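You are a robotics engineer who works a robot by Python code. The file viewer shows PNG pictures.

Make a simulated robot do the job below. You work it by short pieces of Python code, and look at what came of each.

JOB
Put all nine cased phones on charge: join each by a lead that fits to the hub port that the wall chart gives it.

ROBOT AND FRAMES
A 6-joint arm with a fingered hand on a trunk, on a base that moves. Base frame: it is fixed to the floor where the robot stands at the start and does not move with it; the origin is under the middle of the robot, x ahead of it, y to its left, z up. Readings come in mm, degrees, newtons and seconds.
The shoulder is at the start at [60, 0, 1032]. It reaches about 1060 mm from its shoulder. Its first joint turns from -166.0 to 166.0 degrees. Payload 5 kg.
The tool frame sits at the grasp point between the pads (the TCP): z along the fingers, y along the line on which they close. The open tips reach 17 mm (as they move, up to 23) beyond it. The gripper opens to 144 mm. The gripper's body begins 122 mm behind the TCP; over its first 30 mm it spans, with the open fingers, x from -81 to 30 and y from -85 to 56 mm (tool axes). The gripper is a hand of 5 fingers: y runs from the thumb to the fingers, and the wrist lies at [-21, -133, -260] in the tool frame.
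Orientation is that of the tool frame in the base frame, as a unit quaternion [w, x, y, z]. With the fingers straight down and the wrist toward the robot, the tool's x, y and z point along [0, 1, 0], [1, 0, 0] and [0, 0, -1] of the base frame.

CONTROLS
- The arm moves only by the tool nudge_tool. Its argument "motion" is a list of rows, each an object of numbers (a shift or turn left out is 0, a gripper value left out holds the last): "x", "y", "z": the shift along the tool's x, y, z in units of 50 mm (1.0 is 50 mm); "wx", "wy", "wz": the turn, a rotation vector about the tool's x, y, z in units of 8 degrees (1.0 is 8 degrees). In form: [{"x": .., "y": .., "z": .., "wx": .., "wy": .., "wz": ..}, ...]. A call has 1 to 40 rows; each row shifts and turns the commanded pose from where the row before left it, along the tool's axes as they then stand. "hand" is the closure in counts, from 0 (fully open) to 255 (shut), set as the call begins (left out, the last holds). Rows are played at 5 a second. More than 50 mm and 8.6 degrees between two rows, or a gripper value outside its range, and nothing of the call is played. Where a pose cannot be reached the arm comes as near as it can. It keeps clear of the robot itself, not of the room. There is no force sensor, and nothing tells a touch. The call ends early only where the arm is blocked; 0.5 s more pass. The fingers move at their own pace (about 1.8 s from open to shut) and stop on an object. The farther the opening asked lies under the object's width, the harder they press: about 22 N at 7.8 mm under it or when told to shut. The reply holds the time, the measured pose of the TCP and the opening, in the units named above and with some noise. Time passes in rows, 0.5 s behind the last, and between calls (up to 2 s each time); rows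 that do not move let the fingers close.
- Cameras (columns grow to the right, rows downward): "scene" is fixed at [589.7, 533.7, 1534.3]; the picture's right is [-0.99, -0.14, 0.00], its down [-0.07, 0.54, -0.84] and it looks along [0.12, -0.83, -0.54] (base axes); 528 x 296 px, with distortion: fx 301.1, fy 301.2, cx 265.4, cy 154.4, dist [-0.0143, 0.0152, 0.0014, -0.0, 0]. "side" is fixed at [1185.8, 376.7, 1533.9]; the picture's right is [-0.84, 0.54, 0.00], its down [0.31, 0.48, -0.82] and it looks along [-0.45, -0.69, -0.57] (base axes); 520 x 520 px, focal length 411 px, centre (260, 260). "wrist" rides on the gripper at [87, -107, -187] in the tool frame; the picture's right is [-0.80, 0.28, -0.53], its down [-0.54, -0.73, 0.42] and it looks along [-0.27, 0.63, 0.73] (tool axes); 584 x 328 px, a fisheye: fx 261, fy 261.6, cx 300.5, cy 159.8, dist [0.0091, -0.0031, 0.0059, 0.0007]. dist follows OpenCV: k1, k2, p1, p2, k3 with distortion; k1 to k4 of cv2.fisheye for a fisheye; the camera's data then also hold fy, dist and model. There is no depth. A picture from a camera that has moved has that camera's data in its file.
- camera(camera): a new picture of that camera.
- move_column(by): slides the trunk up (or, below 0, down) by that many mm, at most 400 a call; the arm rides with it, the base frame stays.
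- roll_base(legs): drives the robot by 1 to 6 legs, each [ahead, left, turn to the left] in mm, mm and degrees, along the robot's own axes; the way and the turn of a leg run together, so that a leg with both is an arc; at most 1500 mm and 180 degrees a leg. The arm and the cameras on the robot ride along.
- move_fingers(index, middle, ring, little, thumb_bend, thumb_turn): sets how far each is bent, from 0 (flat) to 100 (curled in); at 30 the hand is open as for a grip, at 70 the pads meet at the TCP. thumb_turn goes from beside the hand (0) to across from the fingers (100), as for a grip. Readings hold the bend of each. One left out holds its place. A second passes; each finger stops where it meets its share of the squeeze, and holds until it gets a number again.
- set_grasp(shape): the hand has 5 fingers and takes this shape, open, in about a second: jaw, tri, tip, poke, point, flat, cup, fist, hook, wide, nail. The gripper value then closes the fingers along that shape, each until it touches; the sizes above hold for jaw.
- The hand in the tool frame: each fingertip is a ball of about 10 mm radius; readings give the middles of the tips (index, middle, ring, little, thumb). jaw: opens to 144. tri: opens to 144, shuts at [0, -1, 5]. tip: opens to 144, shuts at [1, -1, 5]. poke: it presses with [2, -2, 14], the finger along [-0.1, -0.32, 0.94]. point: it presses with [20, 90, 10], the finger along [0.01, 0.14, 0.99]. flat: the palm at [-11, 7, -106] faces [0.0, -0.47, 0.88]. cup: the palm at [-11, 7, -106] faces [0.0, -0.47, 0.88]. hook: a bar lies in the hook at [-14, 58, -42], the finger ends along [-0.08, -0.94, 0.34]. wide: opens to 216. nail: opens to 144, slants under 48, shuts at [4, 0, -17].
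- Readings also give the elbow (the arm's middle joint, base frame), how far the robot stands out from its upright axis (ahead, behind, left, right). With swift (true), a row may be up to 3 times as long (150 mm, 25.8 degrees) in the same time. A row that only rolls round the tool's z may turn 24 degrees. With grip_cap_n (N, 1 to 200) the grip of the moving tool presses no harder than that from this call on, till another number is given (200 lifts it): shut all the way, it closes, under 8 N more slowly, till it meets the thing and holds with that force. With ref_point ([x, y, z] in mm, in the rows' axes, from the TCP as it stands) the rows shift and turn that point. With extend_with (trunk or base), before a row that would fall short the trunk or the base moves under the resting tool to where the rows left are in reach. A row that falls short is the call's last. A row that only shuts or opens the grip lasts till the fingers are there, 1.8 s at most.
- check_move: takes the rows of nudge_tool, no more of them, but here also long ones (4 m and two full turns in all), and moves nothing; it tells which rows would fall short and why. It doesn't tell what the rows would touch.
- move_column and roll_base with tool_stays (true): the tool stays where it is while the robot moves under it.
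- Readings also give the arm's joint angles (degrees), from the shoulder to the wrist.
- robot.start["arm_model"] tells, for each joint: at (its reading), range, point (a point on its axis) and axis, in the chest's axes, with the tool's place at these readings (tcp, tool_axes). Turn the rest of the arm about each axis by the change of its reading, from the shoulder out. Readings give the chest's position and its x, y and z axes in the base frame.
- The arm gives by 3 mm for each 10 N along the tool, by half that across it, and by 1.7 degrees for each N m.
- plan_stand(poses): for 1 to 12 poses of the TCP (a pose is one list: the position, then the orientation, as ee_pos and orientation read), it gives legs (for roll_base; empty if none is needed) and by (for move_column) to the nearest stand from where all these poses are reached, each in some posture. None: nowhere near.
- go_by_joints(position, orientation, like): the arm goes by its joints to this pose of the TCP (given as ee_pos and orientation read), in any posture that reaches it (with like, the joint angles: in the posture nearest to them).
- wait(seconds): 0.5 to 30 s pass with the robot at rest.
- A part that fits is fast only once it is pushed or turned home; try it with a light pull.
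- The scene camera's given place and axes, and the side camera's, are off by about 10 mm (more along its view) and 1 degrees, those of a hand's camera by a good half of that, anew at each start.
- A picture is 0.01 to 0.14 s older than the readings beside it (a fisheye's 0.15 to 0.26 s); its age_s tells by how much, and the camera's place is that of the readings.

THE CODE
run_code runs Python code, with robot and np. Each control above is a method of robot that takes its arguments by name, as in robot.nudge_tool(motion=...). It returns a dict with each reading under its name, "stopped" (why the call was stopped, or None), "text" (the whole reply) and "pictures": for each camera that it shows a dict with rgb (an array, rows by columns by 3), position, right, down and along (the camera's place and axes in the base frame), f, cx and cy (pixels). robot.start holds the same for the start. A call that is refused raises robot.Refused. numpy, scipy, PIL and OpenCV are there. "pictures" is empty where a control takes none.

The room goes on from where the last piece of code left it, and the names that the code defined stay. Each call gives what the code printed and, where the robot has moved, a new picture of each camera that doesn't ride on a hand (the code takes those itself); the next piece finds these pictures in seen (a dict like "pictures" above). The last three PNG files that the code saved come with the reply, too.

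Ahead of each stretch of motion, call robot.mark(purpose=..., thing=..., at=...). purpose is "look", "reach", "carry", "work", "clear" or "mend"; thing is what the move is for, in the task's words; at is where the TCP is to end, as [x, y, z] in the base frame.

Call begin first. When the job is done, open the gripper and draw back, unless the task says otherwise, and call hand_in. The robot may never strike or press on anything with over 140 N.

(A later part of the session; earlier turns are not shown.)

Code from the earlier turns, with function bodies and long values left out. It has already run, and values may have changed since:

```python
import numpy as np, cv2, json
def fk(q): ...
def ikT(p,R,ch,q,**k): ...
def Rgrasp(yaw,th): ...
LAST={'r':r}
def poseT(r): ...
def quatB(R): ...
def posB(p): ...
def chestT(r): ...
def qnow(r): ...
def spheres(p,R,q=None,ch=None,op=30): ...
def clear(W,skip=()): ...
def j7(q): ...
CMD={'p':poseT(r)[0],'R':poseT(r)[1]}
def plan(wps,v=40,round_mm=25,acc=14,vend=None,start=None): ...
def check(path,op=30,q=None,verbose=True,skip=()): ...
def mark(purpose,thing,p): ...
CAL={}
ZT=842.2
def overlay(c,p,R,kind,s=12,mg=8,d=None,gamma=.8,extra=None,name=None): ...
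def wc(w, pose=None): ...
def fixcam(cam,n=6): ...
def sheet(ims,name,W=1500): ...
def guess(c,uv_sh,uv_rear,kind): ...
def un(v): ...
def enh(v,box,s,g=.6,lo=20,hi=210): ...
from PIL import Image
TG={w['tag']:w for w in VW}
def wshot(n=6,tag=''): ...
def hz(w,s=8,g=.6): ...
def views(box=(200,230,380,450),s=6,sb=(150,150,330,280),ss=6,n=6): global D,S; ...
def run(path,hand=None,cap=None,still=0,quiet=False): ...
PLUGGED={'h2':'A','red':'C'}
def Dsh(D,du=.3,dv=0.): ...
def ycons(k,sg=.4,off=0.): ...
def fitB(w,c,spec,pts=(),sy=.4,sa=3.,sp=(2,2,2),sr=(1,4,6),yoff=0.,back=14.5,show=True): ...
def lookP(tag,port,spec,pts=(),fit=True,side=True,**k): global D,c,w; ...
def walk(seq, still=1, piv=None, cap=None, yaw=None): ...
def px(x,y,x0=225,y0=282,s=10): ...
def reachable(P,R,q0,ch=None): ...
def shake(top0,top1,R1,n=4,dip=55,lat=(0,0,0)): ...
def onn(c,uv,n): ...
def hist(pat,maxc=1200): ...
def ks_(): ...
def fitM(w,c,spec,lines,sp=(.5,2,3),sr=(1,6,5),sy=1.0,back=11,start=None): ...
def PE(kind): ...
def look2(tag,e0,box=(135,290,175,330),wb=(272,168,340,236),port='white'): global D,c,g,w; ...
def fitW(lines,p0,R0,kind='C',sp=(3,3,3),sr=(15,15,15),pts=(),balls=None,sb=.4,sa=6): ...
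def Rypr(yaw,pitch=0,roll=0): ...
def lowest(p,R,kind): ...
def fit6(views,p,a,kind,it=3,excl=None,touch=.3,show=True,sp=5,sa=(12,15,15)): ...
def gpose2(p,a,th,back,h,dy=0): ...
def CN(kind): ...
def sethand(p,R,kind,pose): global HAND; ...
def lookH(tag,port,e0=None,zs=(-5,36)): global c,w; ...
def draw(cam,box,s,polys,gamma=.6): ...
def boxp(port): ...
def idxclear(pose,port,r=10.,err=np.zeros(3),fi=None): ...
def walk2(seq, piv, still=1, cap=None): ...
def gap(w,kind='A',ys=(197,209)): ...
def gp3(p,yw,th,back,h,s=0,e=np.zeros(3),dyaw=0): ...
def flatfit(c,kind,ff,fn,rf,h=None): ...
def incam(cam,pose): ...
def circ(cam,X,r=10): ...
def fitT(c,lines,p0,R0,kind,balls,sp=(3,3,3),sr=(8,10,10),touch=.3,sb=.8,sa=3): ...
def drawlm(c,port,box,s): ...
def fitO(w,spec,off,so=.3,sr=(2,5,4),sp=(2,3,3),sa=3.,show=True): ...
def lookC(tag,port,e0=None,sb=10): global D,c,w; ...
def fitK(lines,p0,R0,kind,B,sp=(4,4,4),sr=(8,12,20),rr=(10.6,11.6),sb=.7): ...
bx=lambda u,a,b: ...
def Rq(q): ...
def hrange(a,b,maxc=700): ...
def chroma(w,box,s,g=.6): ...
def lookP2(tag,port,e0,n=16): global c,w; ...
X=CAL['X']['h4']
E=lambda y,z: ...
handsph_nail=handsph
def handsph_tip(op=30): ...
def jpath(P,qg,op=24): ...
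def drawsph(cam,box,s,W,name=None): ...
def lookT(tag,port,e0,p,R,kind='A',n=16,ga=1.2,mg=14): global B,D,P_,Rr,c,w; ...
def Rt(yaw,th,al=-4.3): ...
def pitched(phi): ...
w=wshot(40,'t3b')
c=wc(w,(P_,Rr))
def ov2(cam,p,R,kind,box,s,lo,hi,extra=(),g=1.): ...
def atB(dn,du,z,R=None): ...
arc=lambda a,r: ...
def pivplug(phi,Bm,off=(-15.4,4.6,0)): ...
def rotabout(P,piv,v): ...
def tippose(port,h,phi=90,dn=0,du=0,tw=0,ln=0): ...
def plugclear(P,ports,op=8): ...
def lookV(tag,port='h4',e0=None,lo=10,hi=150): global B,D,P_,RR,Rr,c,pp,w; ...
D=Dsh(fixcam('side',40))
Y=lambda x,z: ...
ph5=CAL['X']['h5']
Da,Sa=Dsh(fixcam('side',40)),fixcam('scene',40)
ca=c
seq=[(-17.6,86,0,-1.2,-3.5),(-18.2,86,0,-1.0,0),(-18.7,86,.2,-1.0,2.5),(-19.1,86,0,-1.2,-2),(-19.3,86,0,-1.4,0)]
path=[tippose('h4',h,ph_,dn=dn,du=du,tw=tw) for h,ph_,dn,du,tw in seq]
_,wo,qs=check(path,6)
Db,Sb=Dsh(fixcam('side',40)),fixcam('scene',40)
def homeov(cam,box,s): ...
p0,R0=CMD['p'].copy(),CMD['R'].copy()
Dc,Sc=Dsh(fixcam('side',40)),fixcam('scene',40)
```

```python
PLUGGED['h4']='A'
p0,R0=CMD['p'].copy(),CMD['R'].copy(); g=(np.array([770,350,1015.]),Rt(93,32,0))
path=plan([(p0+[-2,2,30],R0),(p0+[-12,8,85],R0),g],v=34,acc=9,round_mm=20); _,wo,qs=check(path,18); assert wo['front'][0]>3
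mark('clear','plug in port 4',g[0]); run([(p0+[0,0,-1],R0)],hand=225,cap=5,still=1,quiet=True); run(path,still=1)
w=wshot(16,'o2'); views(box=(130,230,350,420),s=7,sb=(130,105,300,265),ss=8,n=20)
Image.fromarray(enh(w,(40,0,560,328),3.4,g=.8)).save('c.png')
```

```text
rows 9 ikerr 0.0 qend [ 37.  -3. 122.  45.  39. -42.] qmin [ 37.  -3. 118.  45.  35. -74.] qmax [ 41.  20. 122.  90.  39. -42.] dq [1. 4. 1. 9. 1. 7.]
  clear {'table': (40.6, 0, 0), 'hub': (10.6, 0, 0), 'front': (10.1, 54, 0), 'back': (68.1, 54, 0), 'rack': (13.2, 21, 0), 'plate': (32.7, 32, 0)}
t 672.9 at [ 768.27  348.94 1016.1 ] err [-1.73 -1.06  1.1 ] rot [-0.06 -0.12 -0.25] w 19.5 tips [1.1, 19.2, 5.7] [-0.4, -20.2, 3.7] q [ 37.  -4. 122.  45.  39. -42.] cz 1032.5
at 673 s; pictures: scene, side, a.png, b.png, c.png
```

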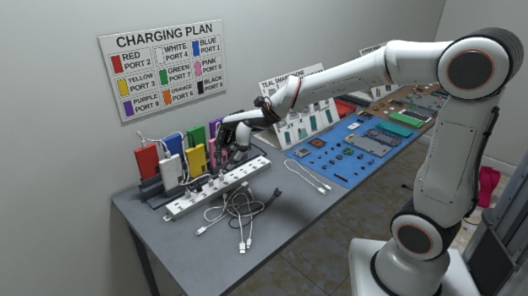

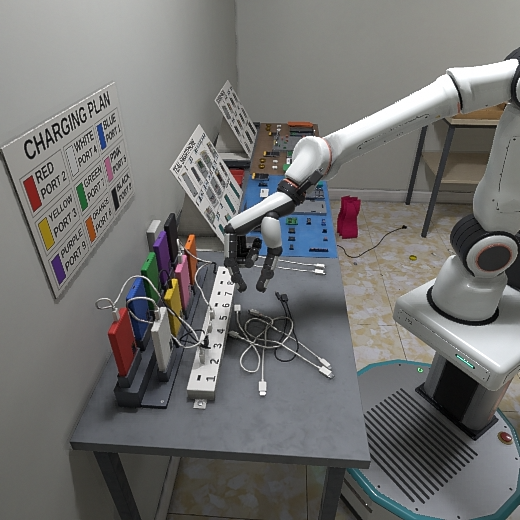

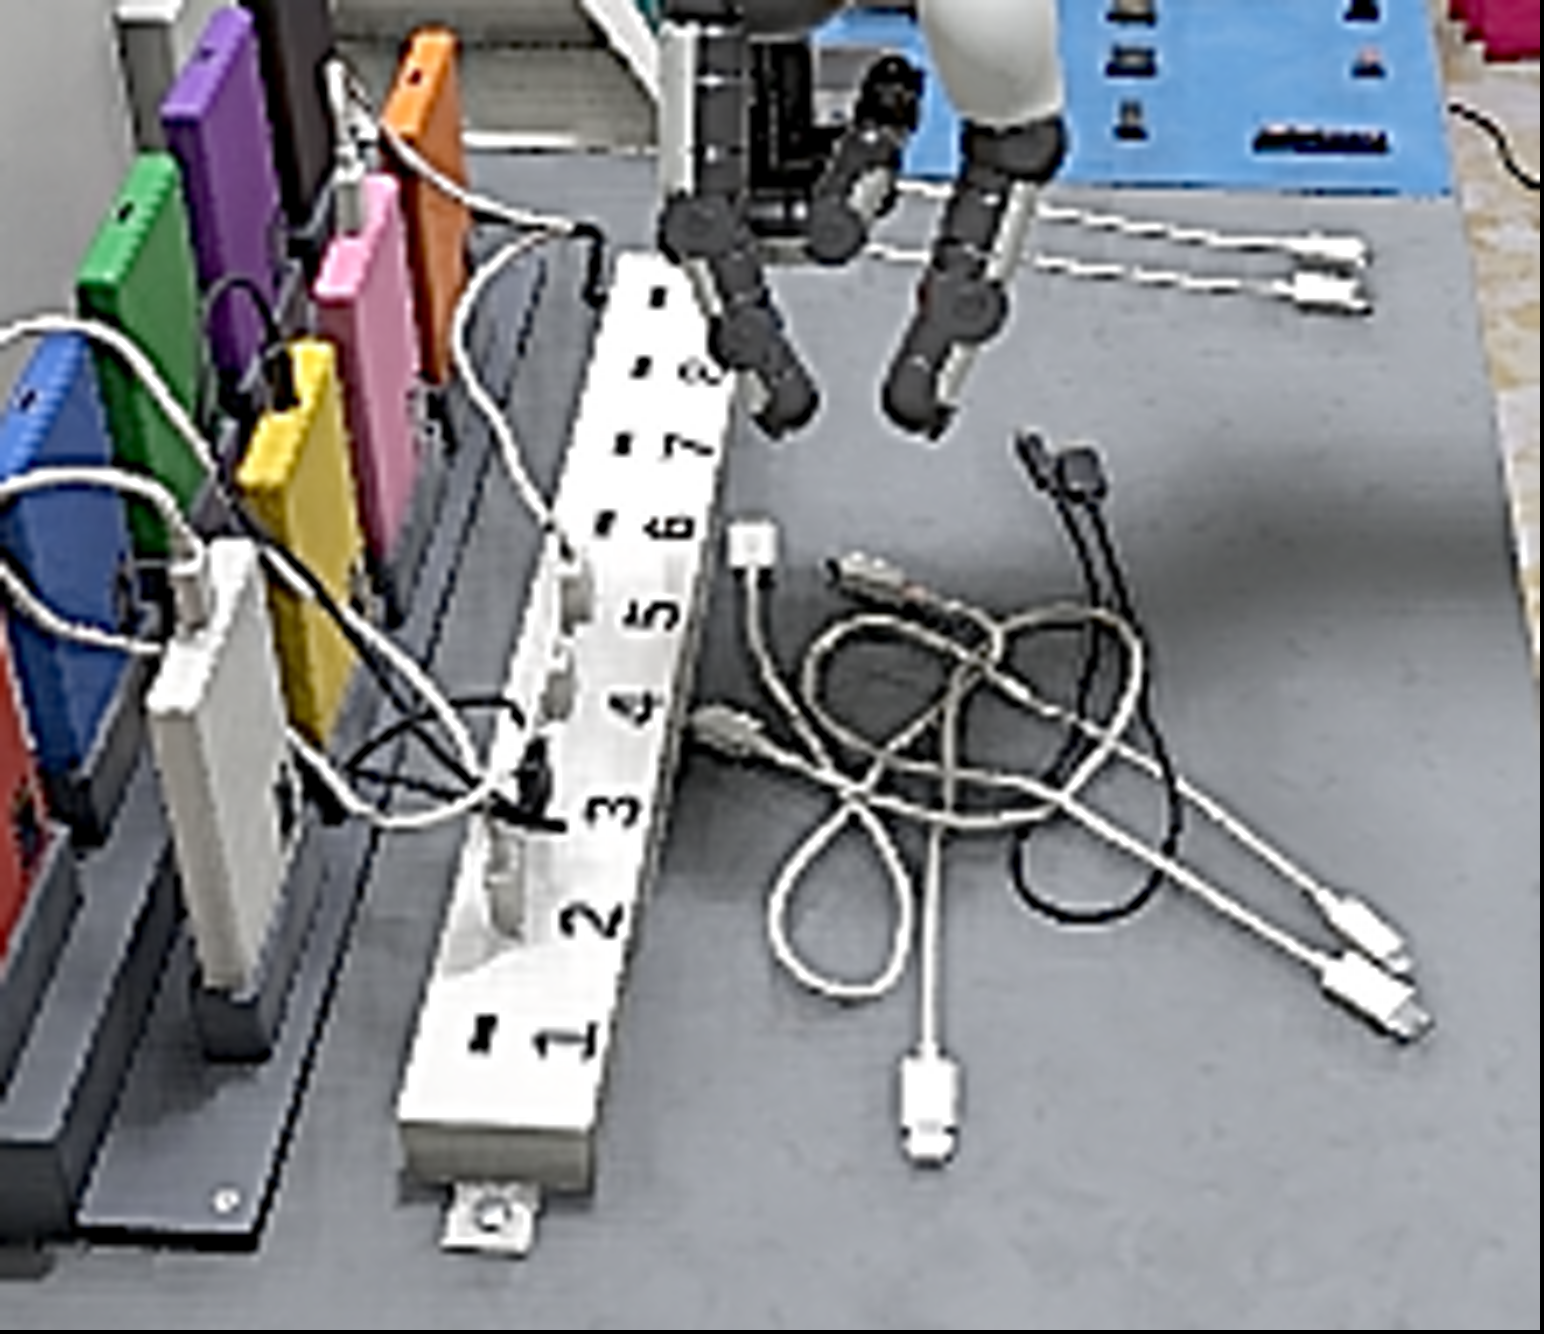

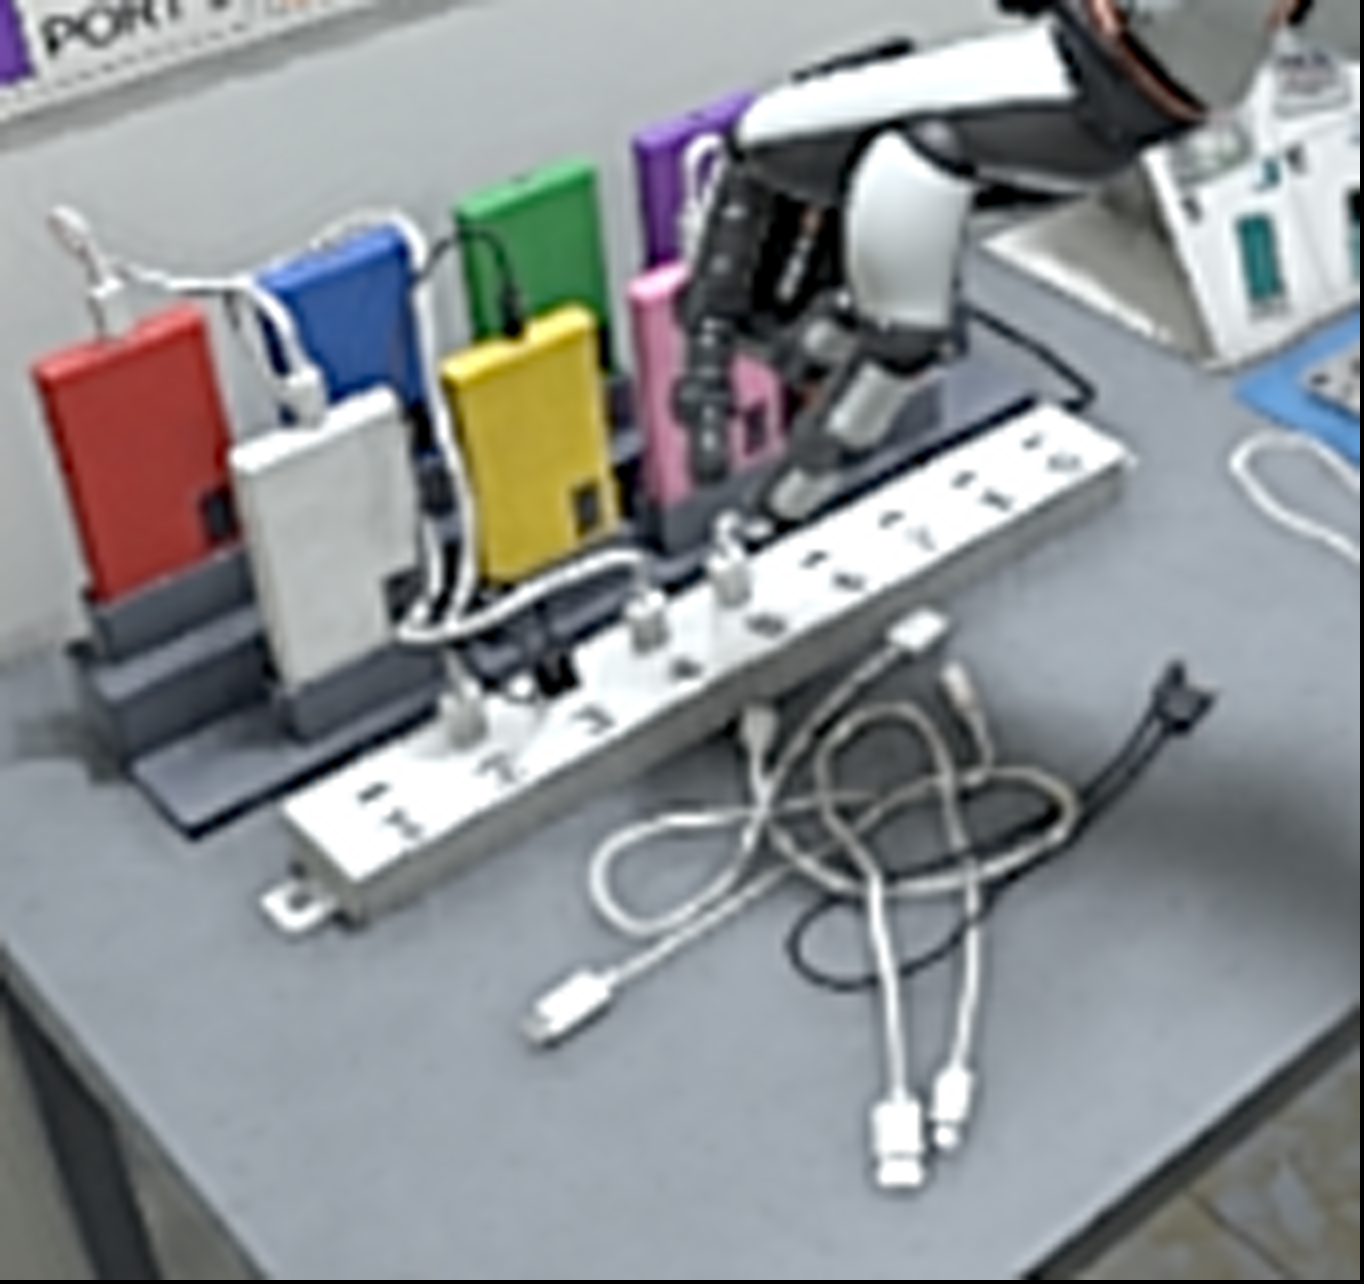

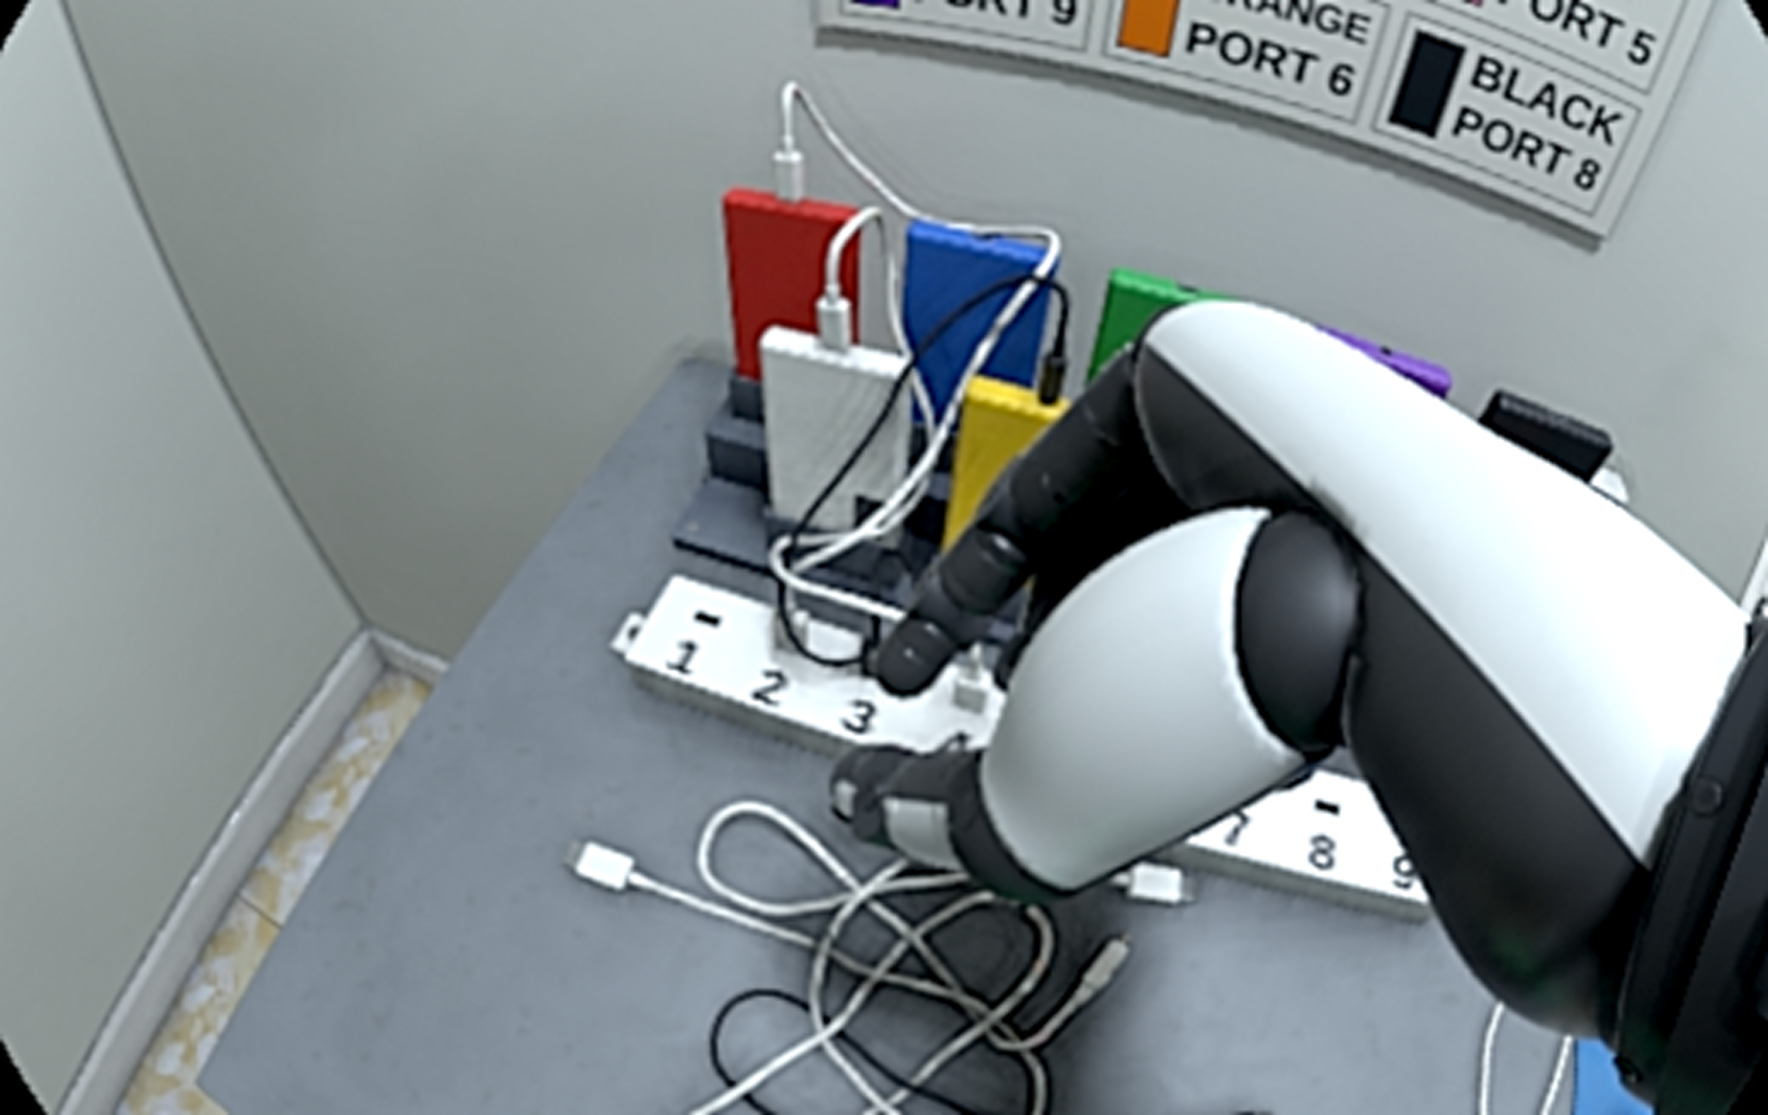

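```python
sheet([enh(TG['t0'],(130,180,300,328),7,g=.9,lo=15,hi=230),enh(TG['o2'],(235,225,395,328),7,g=.9,lo=15,hi=230)],'a.png',1250)
Image.fromarray(np.rot90(enh(TG['o1'],(70,20,235,260),6.5,g=.9,lo=15,hi=230),1).copy()).save('b.png')
```

```text
at 673 s; pictures: a.png, b.png
```

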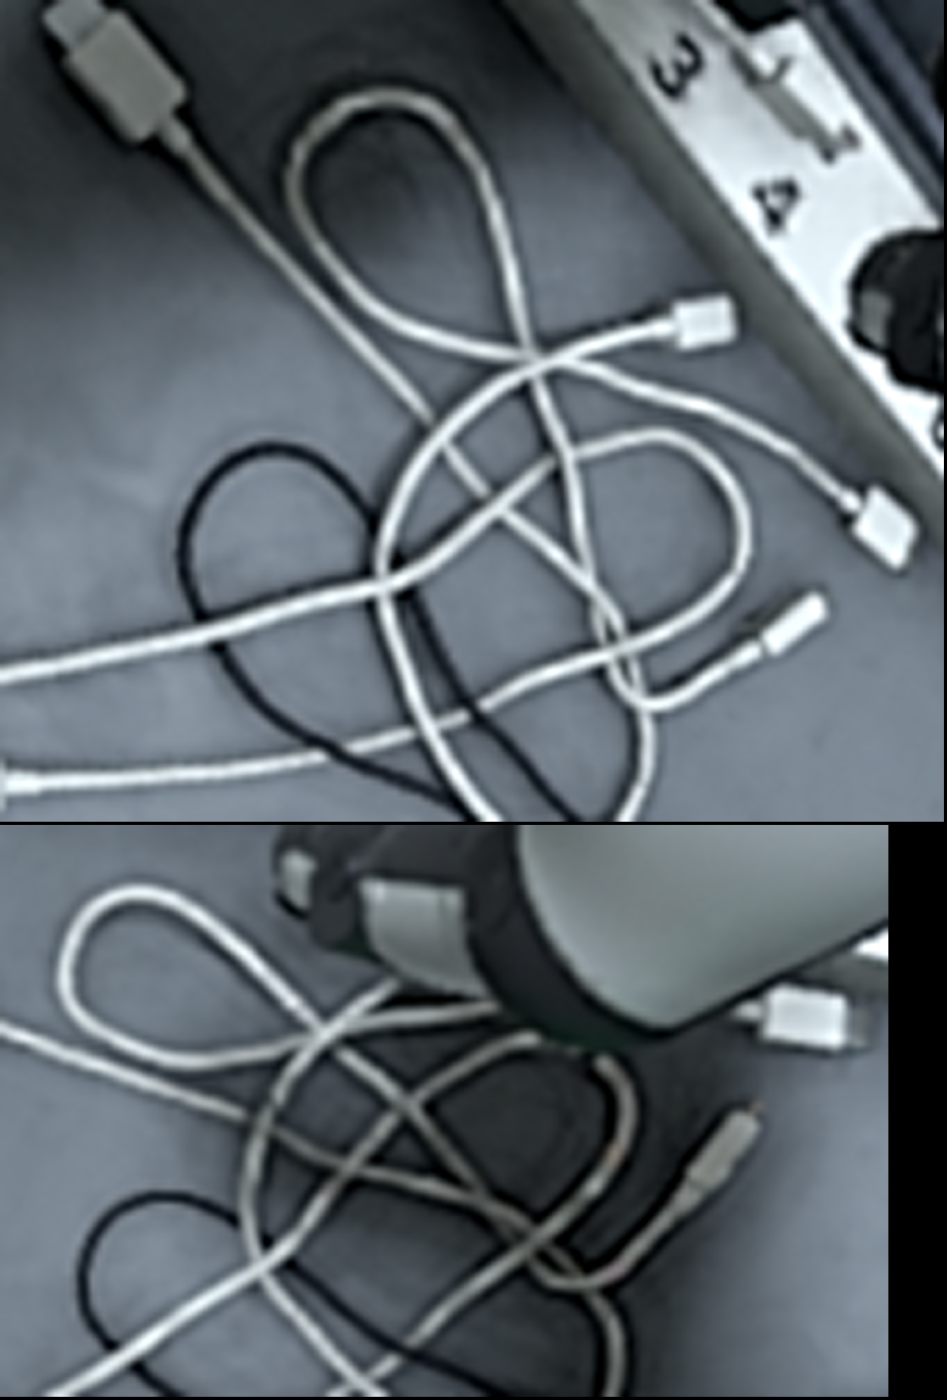

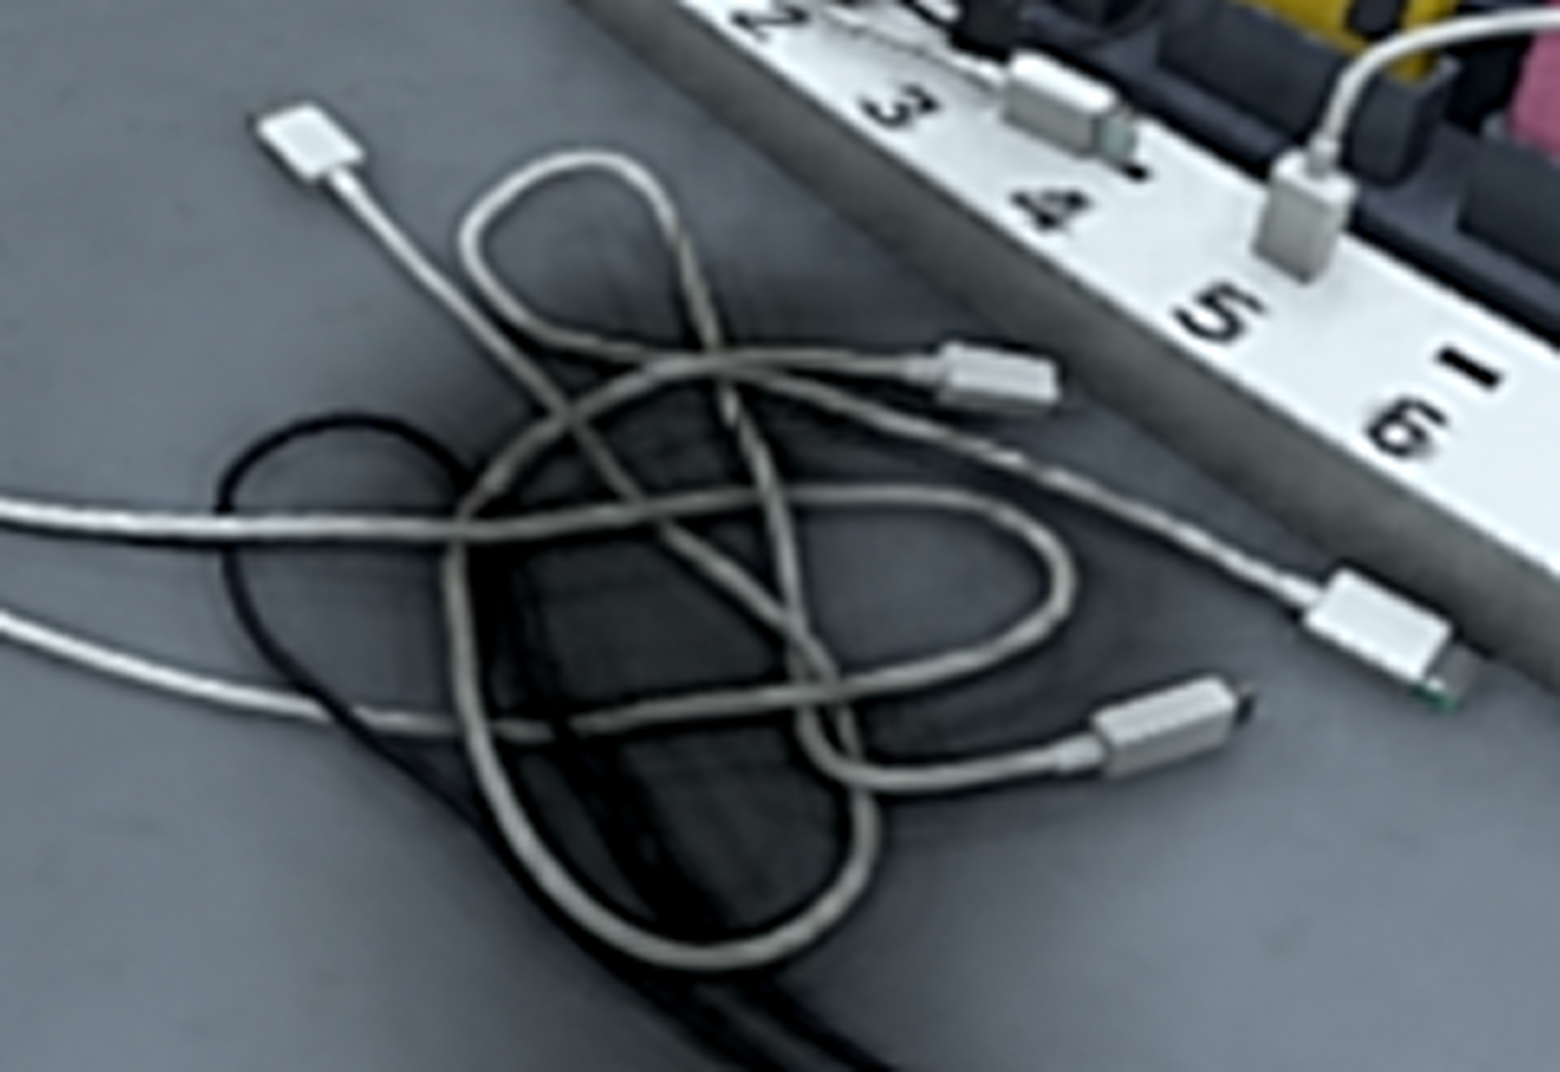

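```python
handsph=handsph_nail
for P in [(np.array([640,95,950.]),Rgrasp(168,15)),(np.array([640,95,980.]),Rgrasp(165,10))]:
    q1,wo=jpath(P,[60,10,110,-120,-70,60],op=40)
D=fixcam('side',30); S=fixcam('scene',30)
sheet([overlay(D,CAL['X']['A1']*[1,1,0]+[-12,2,ZT+3.9],Rypr(171),'A',s=20,mg=12),overlay(S,CAL['X']['A1']*[1,1,0]+[-12,2,ZT+3.9],Rypr(171),'A',s=20,mg=10)],'a.png',1900)
```

```text
[ 37.1  -3.6 122.2  44.9  38.6 -41.6] [  65.   16.  103. -115. -105.  103.]
[[768.0, 349.0, 1016.0], [866.0, 164.0, 1012.0], [948.0, 93.0, 1099.0], [956.0, 148.0, 1126.0], [845.0, 191.0, 1038.0], [640.0, 95.0, 950.0]] {'front': (46.9, 0, np.float64(0.2)), 'back': (65.6, 0, np.float64(0.3)), 'sign': (56.3, 43, np.float64(0.3))}
[ 37.1  -3.6 122.2  44.9  38.6 -41.6] [  67.   10.  106. -114. -103.  102.]
[[768.0, 349.0, 1016.0], [862.0, 163.0, 1019.0], [938.0, 87.0, 1115.0], [944.0, 137.0, 1153.0], [840.0, 182.0, 1072.0], [640.0, 95.0, 980.0]] {'front': (55.2, 0, np.float64(0.2)), 'back': (78.7, 1, np.float64(0.25)), 'sign': (58.5, 43, np.float64(0.3))}
at 673 s; pictures: a.png
```

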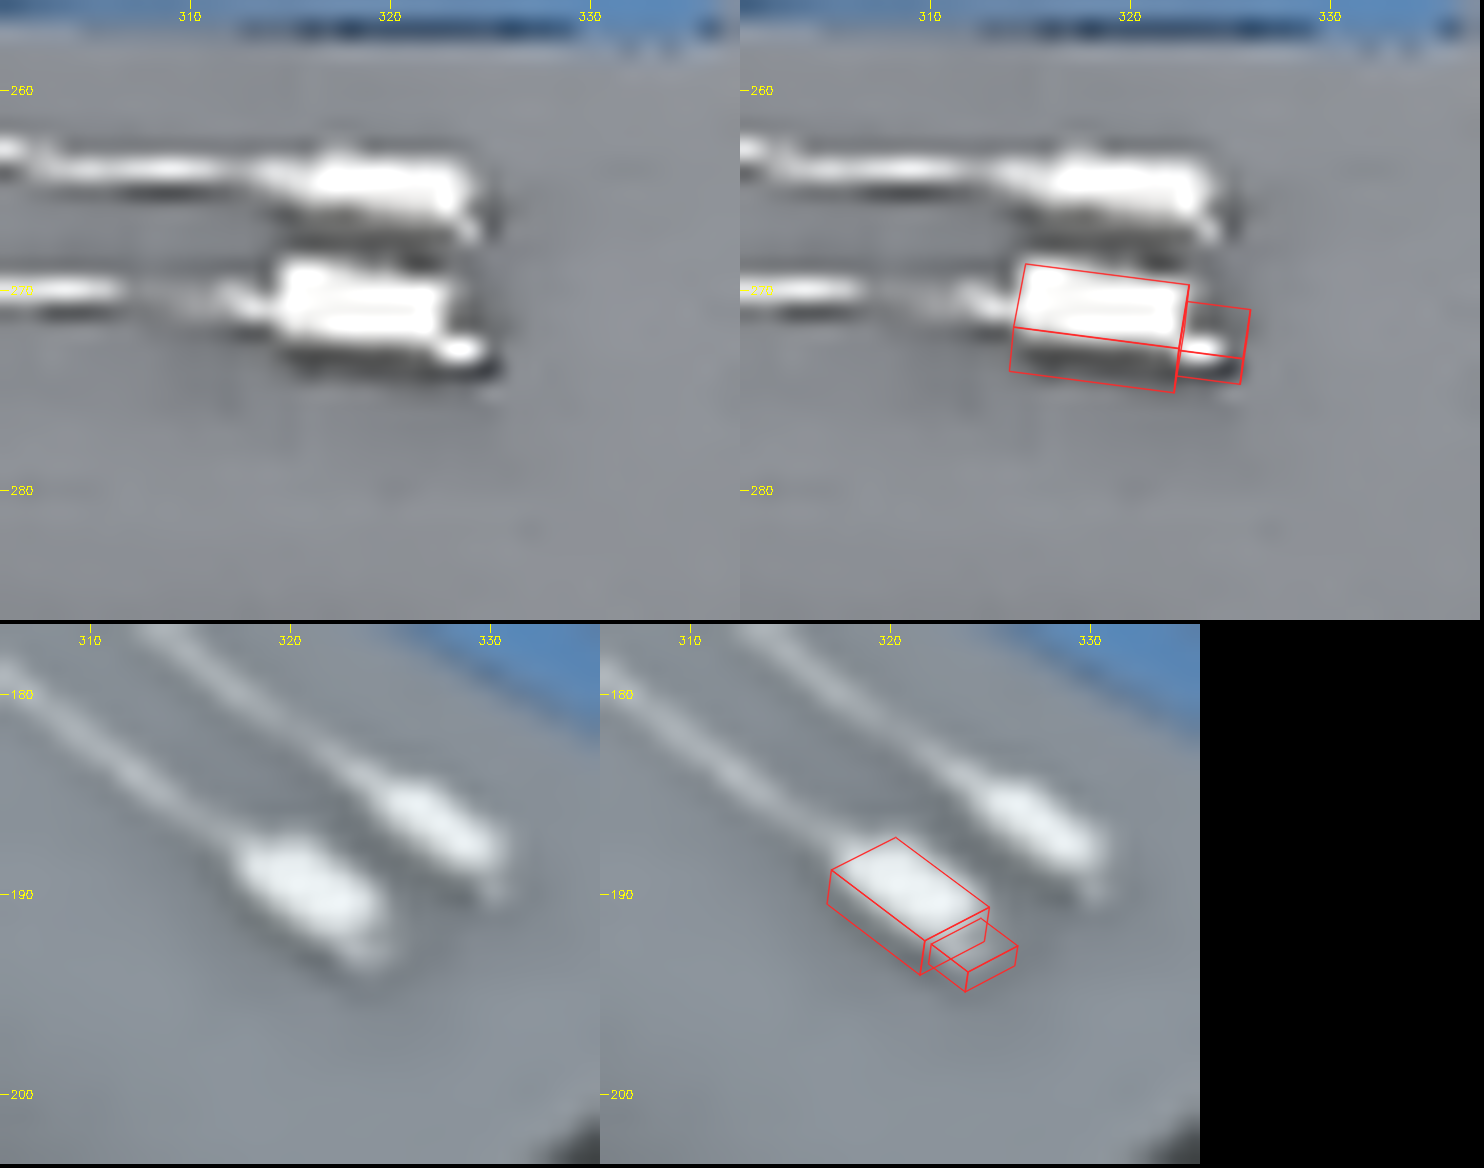

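```python
ch=chestT(LAST['r']); q0=qnow(LAST['r']); res=[]
for p in[(600,120,980),(620,200,990),(660,260,1000),(700,320,1010),(600,250,980)]:
  for yaw in(80,95,110,125,140):
    for th in(-5,10,25):
        P=(np.array(p,float),Rgrasp(yaw,th)); q1,e_,_=ikT(*P,ch,np.array([50,5,115,-130,-50,120.]))
        if e_>.5 or q1[4]>0 or q1[3]>-60: continue
        ps=[]; cl=1e9
        for f in np.linspace(0,1,11):
            q=q0+(q1-q0)*f; o=fk(q); pp_=ch[0]+ch[1]@o[0]; ps.append(pp_); cl=min(cl,min(v[0] for v in clear(spheres(pp_,ch[1]@o[1],q,ch,30)).values()))
        ps=np.array(ps); res.append((np.linalg.norm(np.diff(ps,axis=0),axis=1).sum()+np.linalg.norm(ps[-1]-[605,62,880]),ps[:,0].max(),cl,p,yaw,th,q1.round(0)))
for r_ in sorted(res,key=lambda a:a[0])[:10]: print(np.round(r_[:3]),r_[3:])
```

```text
[649. 798. 105.] ((600, 120, 980), 95, -5, array([  57.,  -34.,  144., -151.,  -41.,  152.]))
[664. 798. 103.] ((600, 120, 980), 80, 10, array([  65.,  -32.,  145., -138.,  -44.,  158.]))
[684. 809.  99.] ((600, 120, 980), 110, -5, array([  63.,  -30.,  142., -132.,  -50.,  125.]))
[688. 813. 104.] ((620, 200, 990), 110, -5, array([  44.,  -31.,  141., -148.,  -42.,  148.]))
[694. 803. 102.] ((620, 200, 990), 80, 25, array([  60.,  -31.,  146., -121.,  -46.,  158.]))
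[701. 816. 102.] ((620, 200, 990), 95, 10, array([  52.,  -29.,  141., -136.,  -45.,  155.]))
[706. 816.  81.] ((600, 120, 980), 95, 10, array([  70.,  -26.,  141., -125.,  -55.,  136.]))
[713. 798. 108.] ((600, 250, 980), 110, -5, array([  33.,  -35.,  145., -160.,  -39.,  166.]))
[714. 800. 107.] ((600, 250, 980), 95, 10, array([  41.,  -35.,  146., -146.,  -40.,  169.]))
[716. 806.  71.] ((600, 120, 980), 80, 25, array([  78.,  -25.,  144., -113.,  -58.,  142.]))
at 673 s; pictures: none, as the robot has not moved
```

```python
pA=CAL['X']['A1']*[1,1,0]+[-11.6,1.6,ZT+3.9]; aA=np.array([171.5,0,0])
P=(np.array([625,135,985.]),Rgrasp(114,0)); q1,wo=jpath(P,[60,-25,140,-130,-50,125]); assert min(v[0] for v in wo.values())>60
g=gp3(pA,169.5,24,15,40,1.2); path=plan([g],start=P,v=42,vend=6); _,wo,_=check(path,24,q=q1)
mark('reach','hub plug of the free white lead (for the orange phone)',gp3(pA,169.5,24,15,9.6,1.2)[0])
r=robot.set_grasp(shape='nail'); LAST['r']=r; run([],hand=214,cap=5,still=1,quiet=True)
r=robot.go_by_joints(position=posB(P[0]),orientation=quatB(P[1]),like=j7(q1)); LAST['r']=r; CMD['p'],CMD['R']=P; print(r['t'],r['stopped'],poseT(r)[0]-P[0],qnow(r),r['chest position'])
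wA=wshot(8,'A1far')
run(path,still=1)
w=wshot(12,'A1hover'); c=wc(w)
sheet([overlay(wc(wA),pA,Rypr(*aA),'A',s=10,mg=25),overlay(c,pA,Rypr(*aA),'A',s=8,mg=40,gamma=.7)],'a.png',1900)
```

```text
[ 37.1  -3.6 122.2  44.9  38.6 -41.6] [  63.  -22.  136. -127.  -55.  123.]
[[768.0, 349.0, 1016.0], [796.0, 193.0, 1002.0], [828.0, 104.0, 1060.0], [827.0, 112.0, 1103.0], [762.0, 153.0, 1067.0], [625.0, 135.0, 985.0]] {'sign': (86.1, 32, np.float64(0.4))}
rows 11 ikerr 0.0 qend [  69.   27.  104. -121. -103.   99.] qmin [  64.  -20.  104. -125. -103.   99.] qmax [  70.   27.  135. -119.  -57.  120.] dq [2. 6. 4. 3. 6. 5.]
  clear {'table': (27.8, 0, 10)}
682.0 None [ 0.31 -1.25  1.2 ] [  62.3  -22.3  135.8 -127.4  -54.8  123.7] [248.9, -0.4, 1031.2]
t 685.0 at [600.64  63.72 865.2 ] err [ 0.55 -0.03 -0.17] rot [ 0.23 -0.09  0.07] w 23.8 tips [4.5, 21.8, -16.2] [2.6, -22.7, -18.1] q [  69.   26.  104. -121. -103.   98.] cz 1031.5
at 685 s; pictures: scene, side, a.png
```

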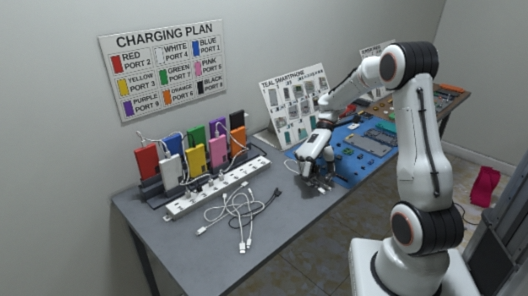

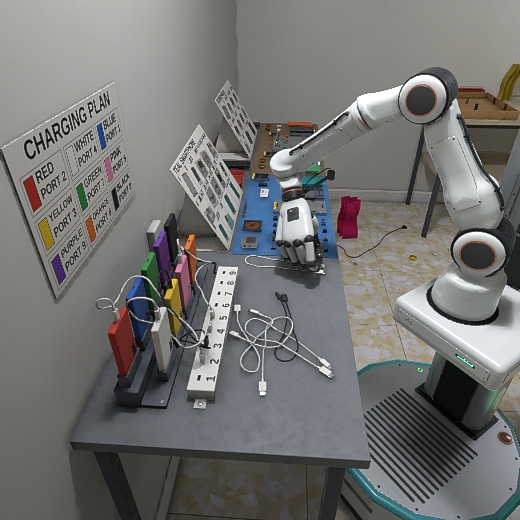

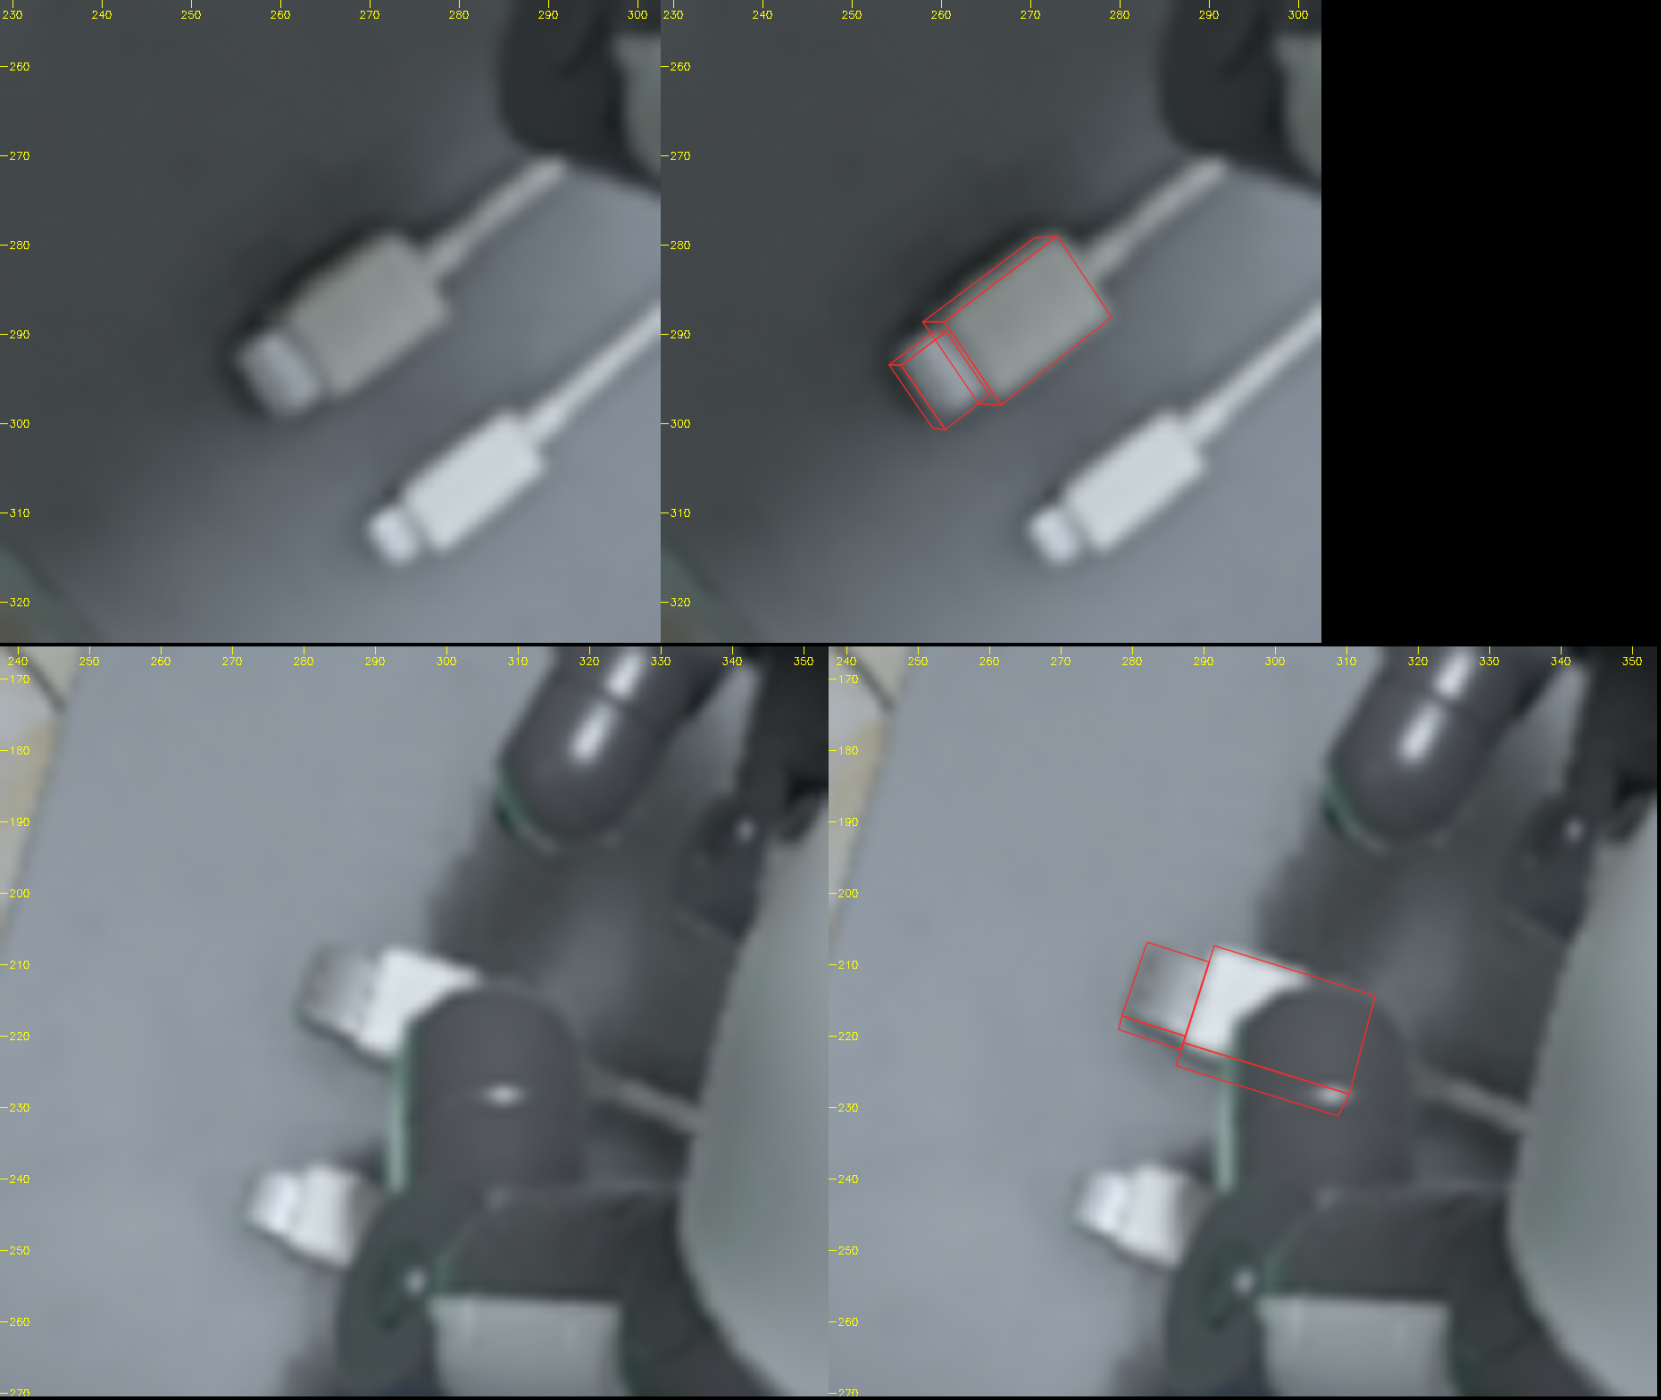

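```python
cA=wc(wA); pA2,aA2=fit6([cA],pA,aA,'A',show=False)
pC,yC=guess(cA,(275.6,311.5),(287.5,301.8),'C'); pC,aC=fit6([cA],pC,[yC,0,0],'C',show=False)
pA3,aA3=fit6([c],pA2,aA2,'A',excl=None,show=False,sa=(2,2,2),sp=1.5)
print('C in A frame',((np.array([pC,pC-23*Rypr(*aC)[:,0]])-pA2)@Rypr(*aA2)).round(1),'err',c['pose'][0]-CMD['p'])
sheet([overlay(cA,pA2,Rypr(*aA2),'A',s=14,mg=6),overlay(c,pA2,Rypr(*aA2),'A',s=12,mg=6,gamma=.7),overlay(c,pA3,Rypr(*aA3),'A',s=12,mg=6,gamma=.7)],'a.png',1900)
```

```text
fit6 [590.1  64.8 846.3] h 4.1 ypr [170.1  -0.1  -2.1] rms 5.2 low -0.1
fit6 [584.   34.  845.7] h 3.5 ypr [169.5   0.5   1.5] rms 3.8 low 0.1
fit6 [595.9  60.  853.3] h 11.1 ypr [149.1  -6.6 -42.6] rms 16.3 low 0.3
C in A frame [[  0.7  31.4   0.5]
 [-22.3  31.7   0.8]] err [ 0.62 -0.29 -0.04]
at 685 s; pictures: a.png
```

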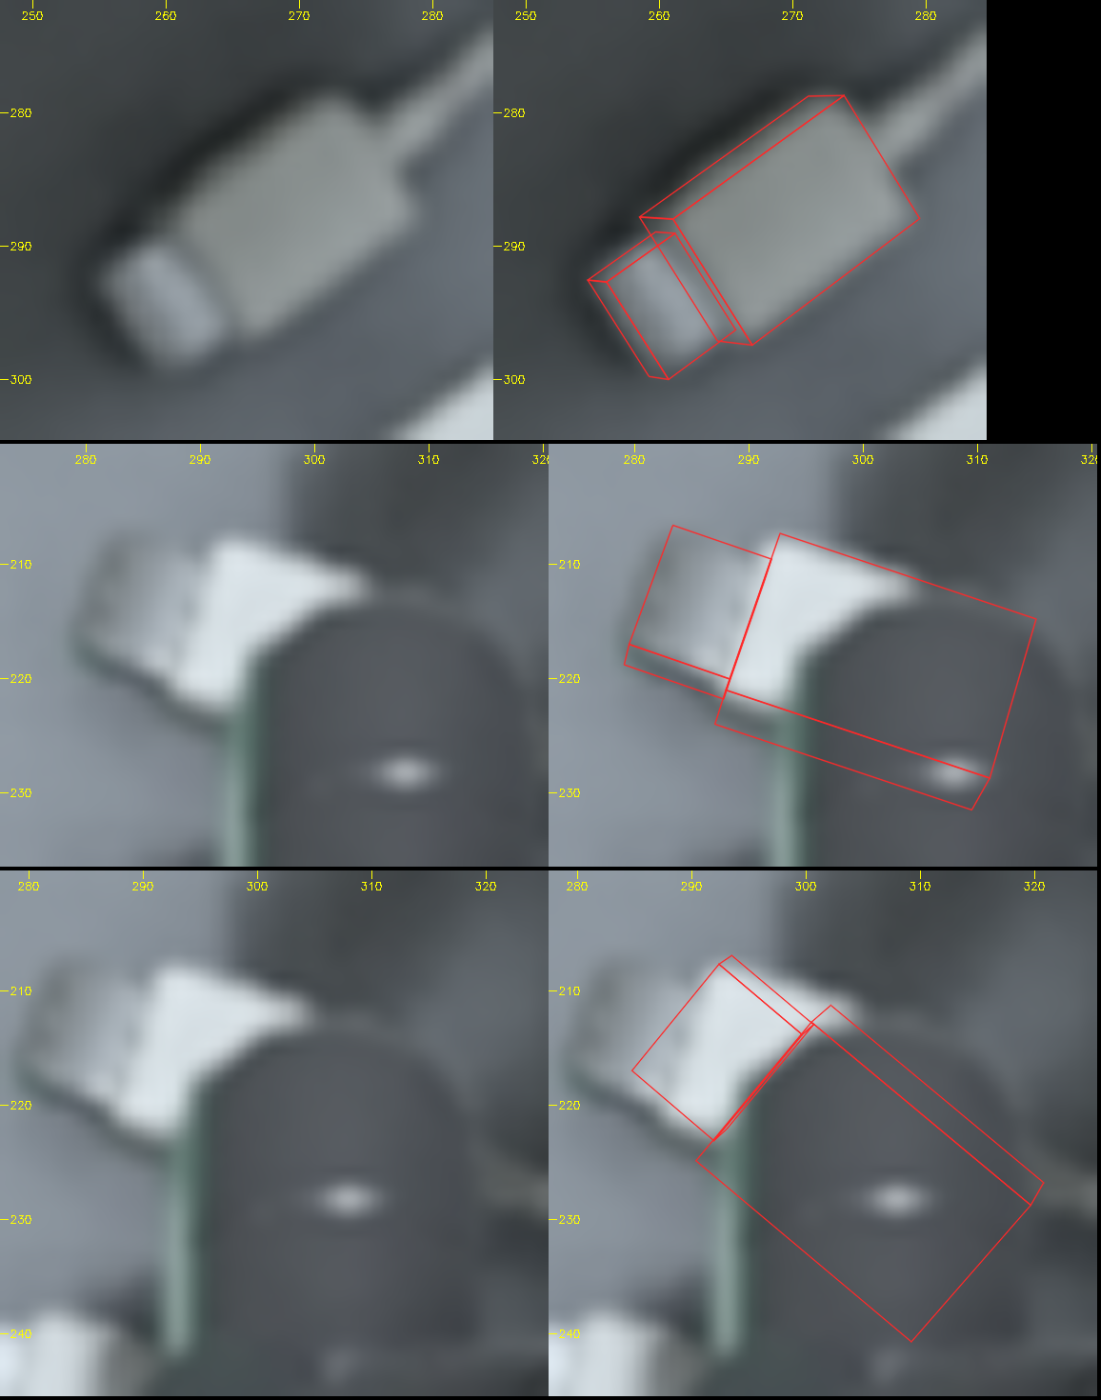

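```python
e=np.array([.5,-.2,0.]); g=gp3(pA2,169.3,26,15,9.3,2.6,e)
path=plan([(g[0]+[0,0,9],g[1]),g],v=14,acc=7,vend=3,round_mm=3); check(path,17)
run(path,hand=225,still=1); w1=wshot(8,'A1down')
run([],hand=255,cap=5,still=4); w=wshot(14,'A1shut'); c=wc(w)
sheet([hz(w1,9),overlay(c,pA2,Rypr(*aA2),'A',s=13,mg=8,gamma=.6)],'a.png',1900)
```

```text
rows 4 ikerr 0.0 qend [  68.   31.  103. -122. -101.   98.] qmin [  68.   27.  103. -122. -103.   98.] qmax [  69.   31.  104. -121. -101.   99.] dq [0. 2. 0. 0. 1. 1.]
  clear {'table': (-2.9, 0, 3)}
t 686.4 at [601.03  65.52 837.  ] err [ 0.73 -0.09  2.18] rot [-0.55 -0.32  0.24] w 16.3 tips [3.6, 17.4, -15.9] [5.3, -16.5, -18.9] q [  68.   30.  103. -123. -101.   98.] cz 1031.6
t 688.0 at [600.75  65.56 836.9 ] err [ 0.45 -0.05  2.08] rot [-0.3  -0.27  0.3 ] w 11.0 tips [3.2, 14.6, -15.8] [5.3, -16.1, -19.1] q [  68.   30.  103. -123. -101.   98.] cz 1031.6
at 688 s; pictures: scene, side, a.png
```

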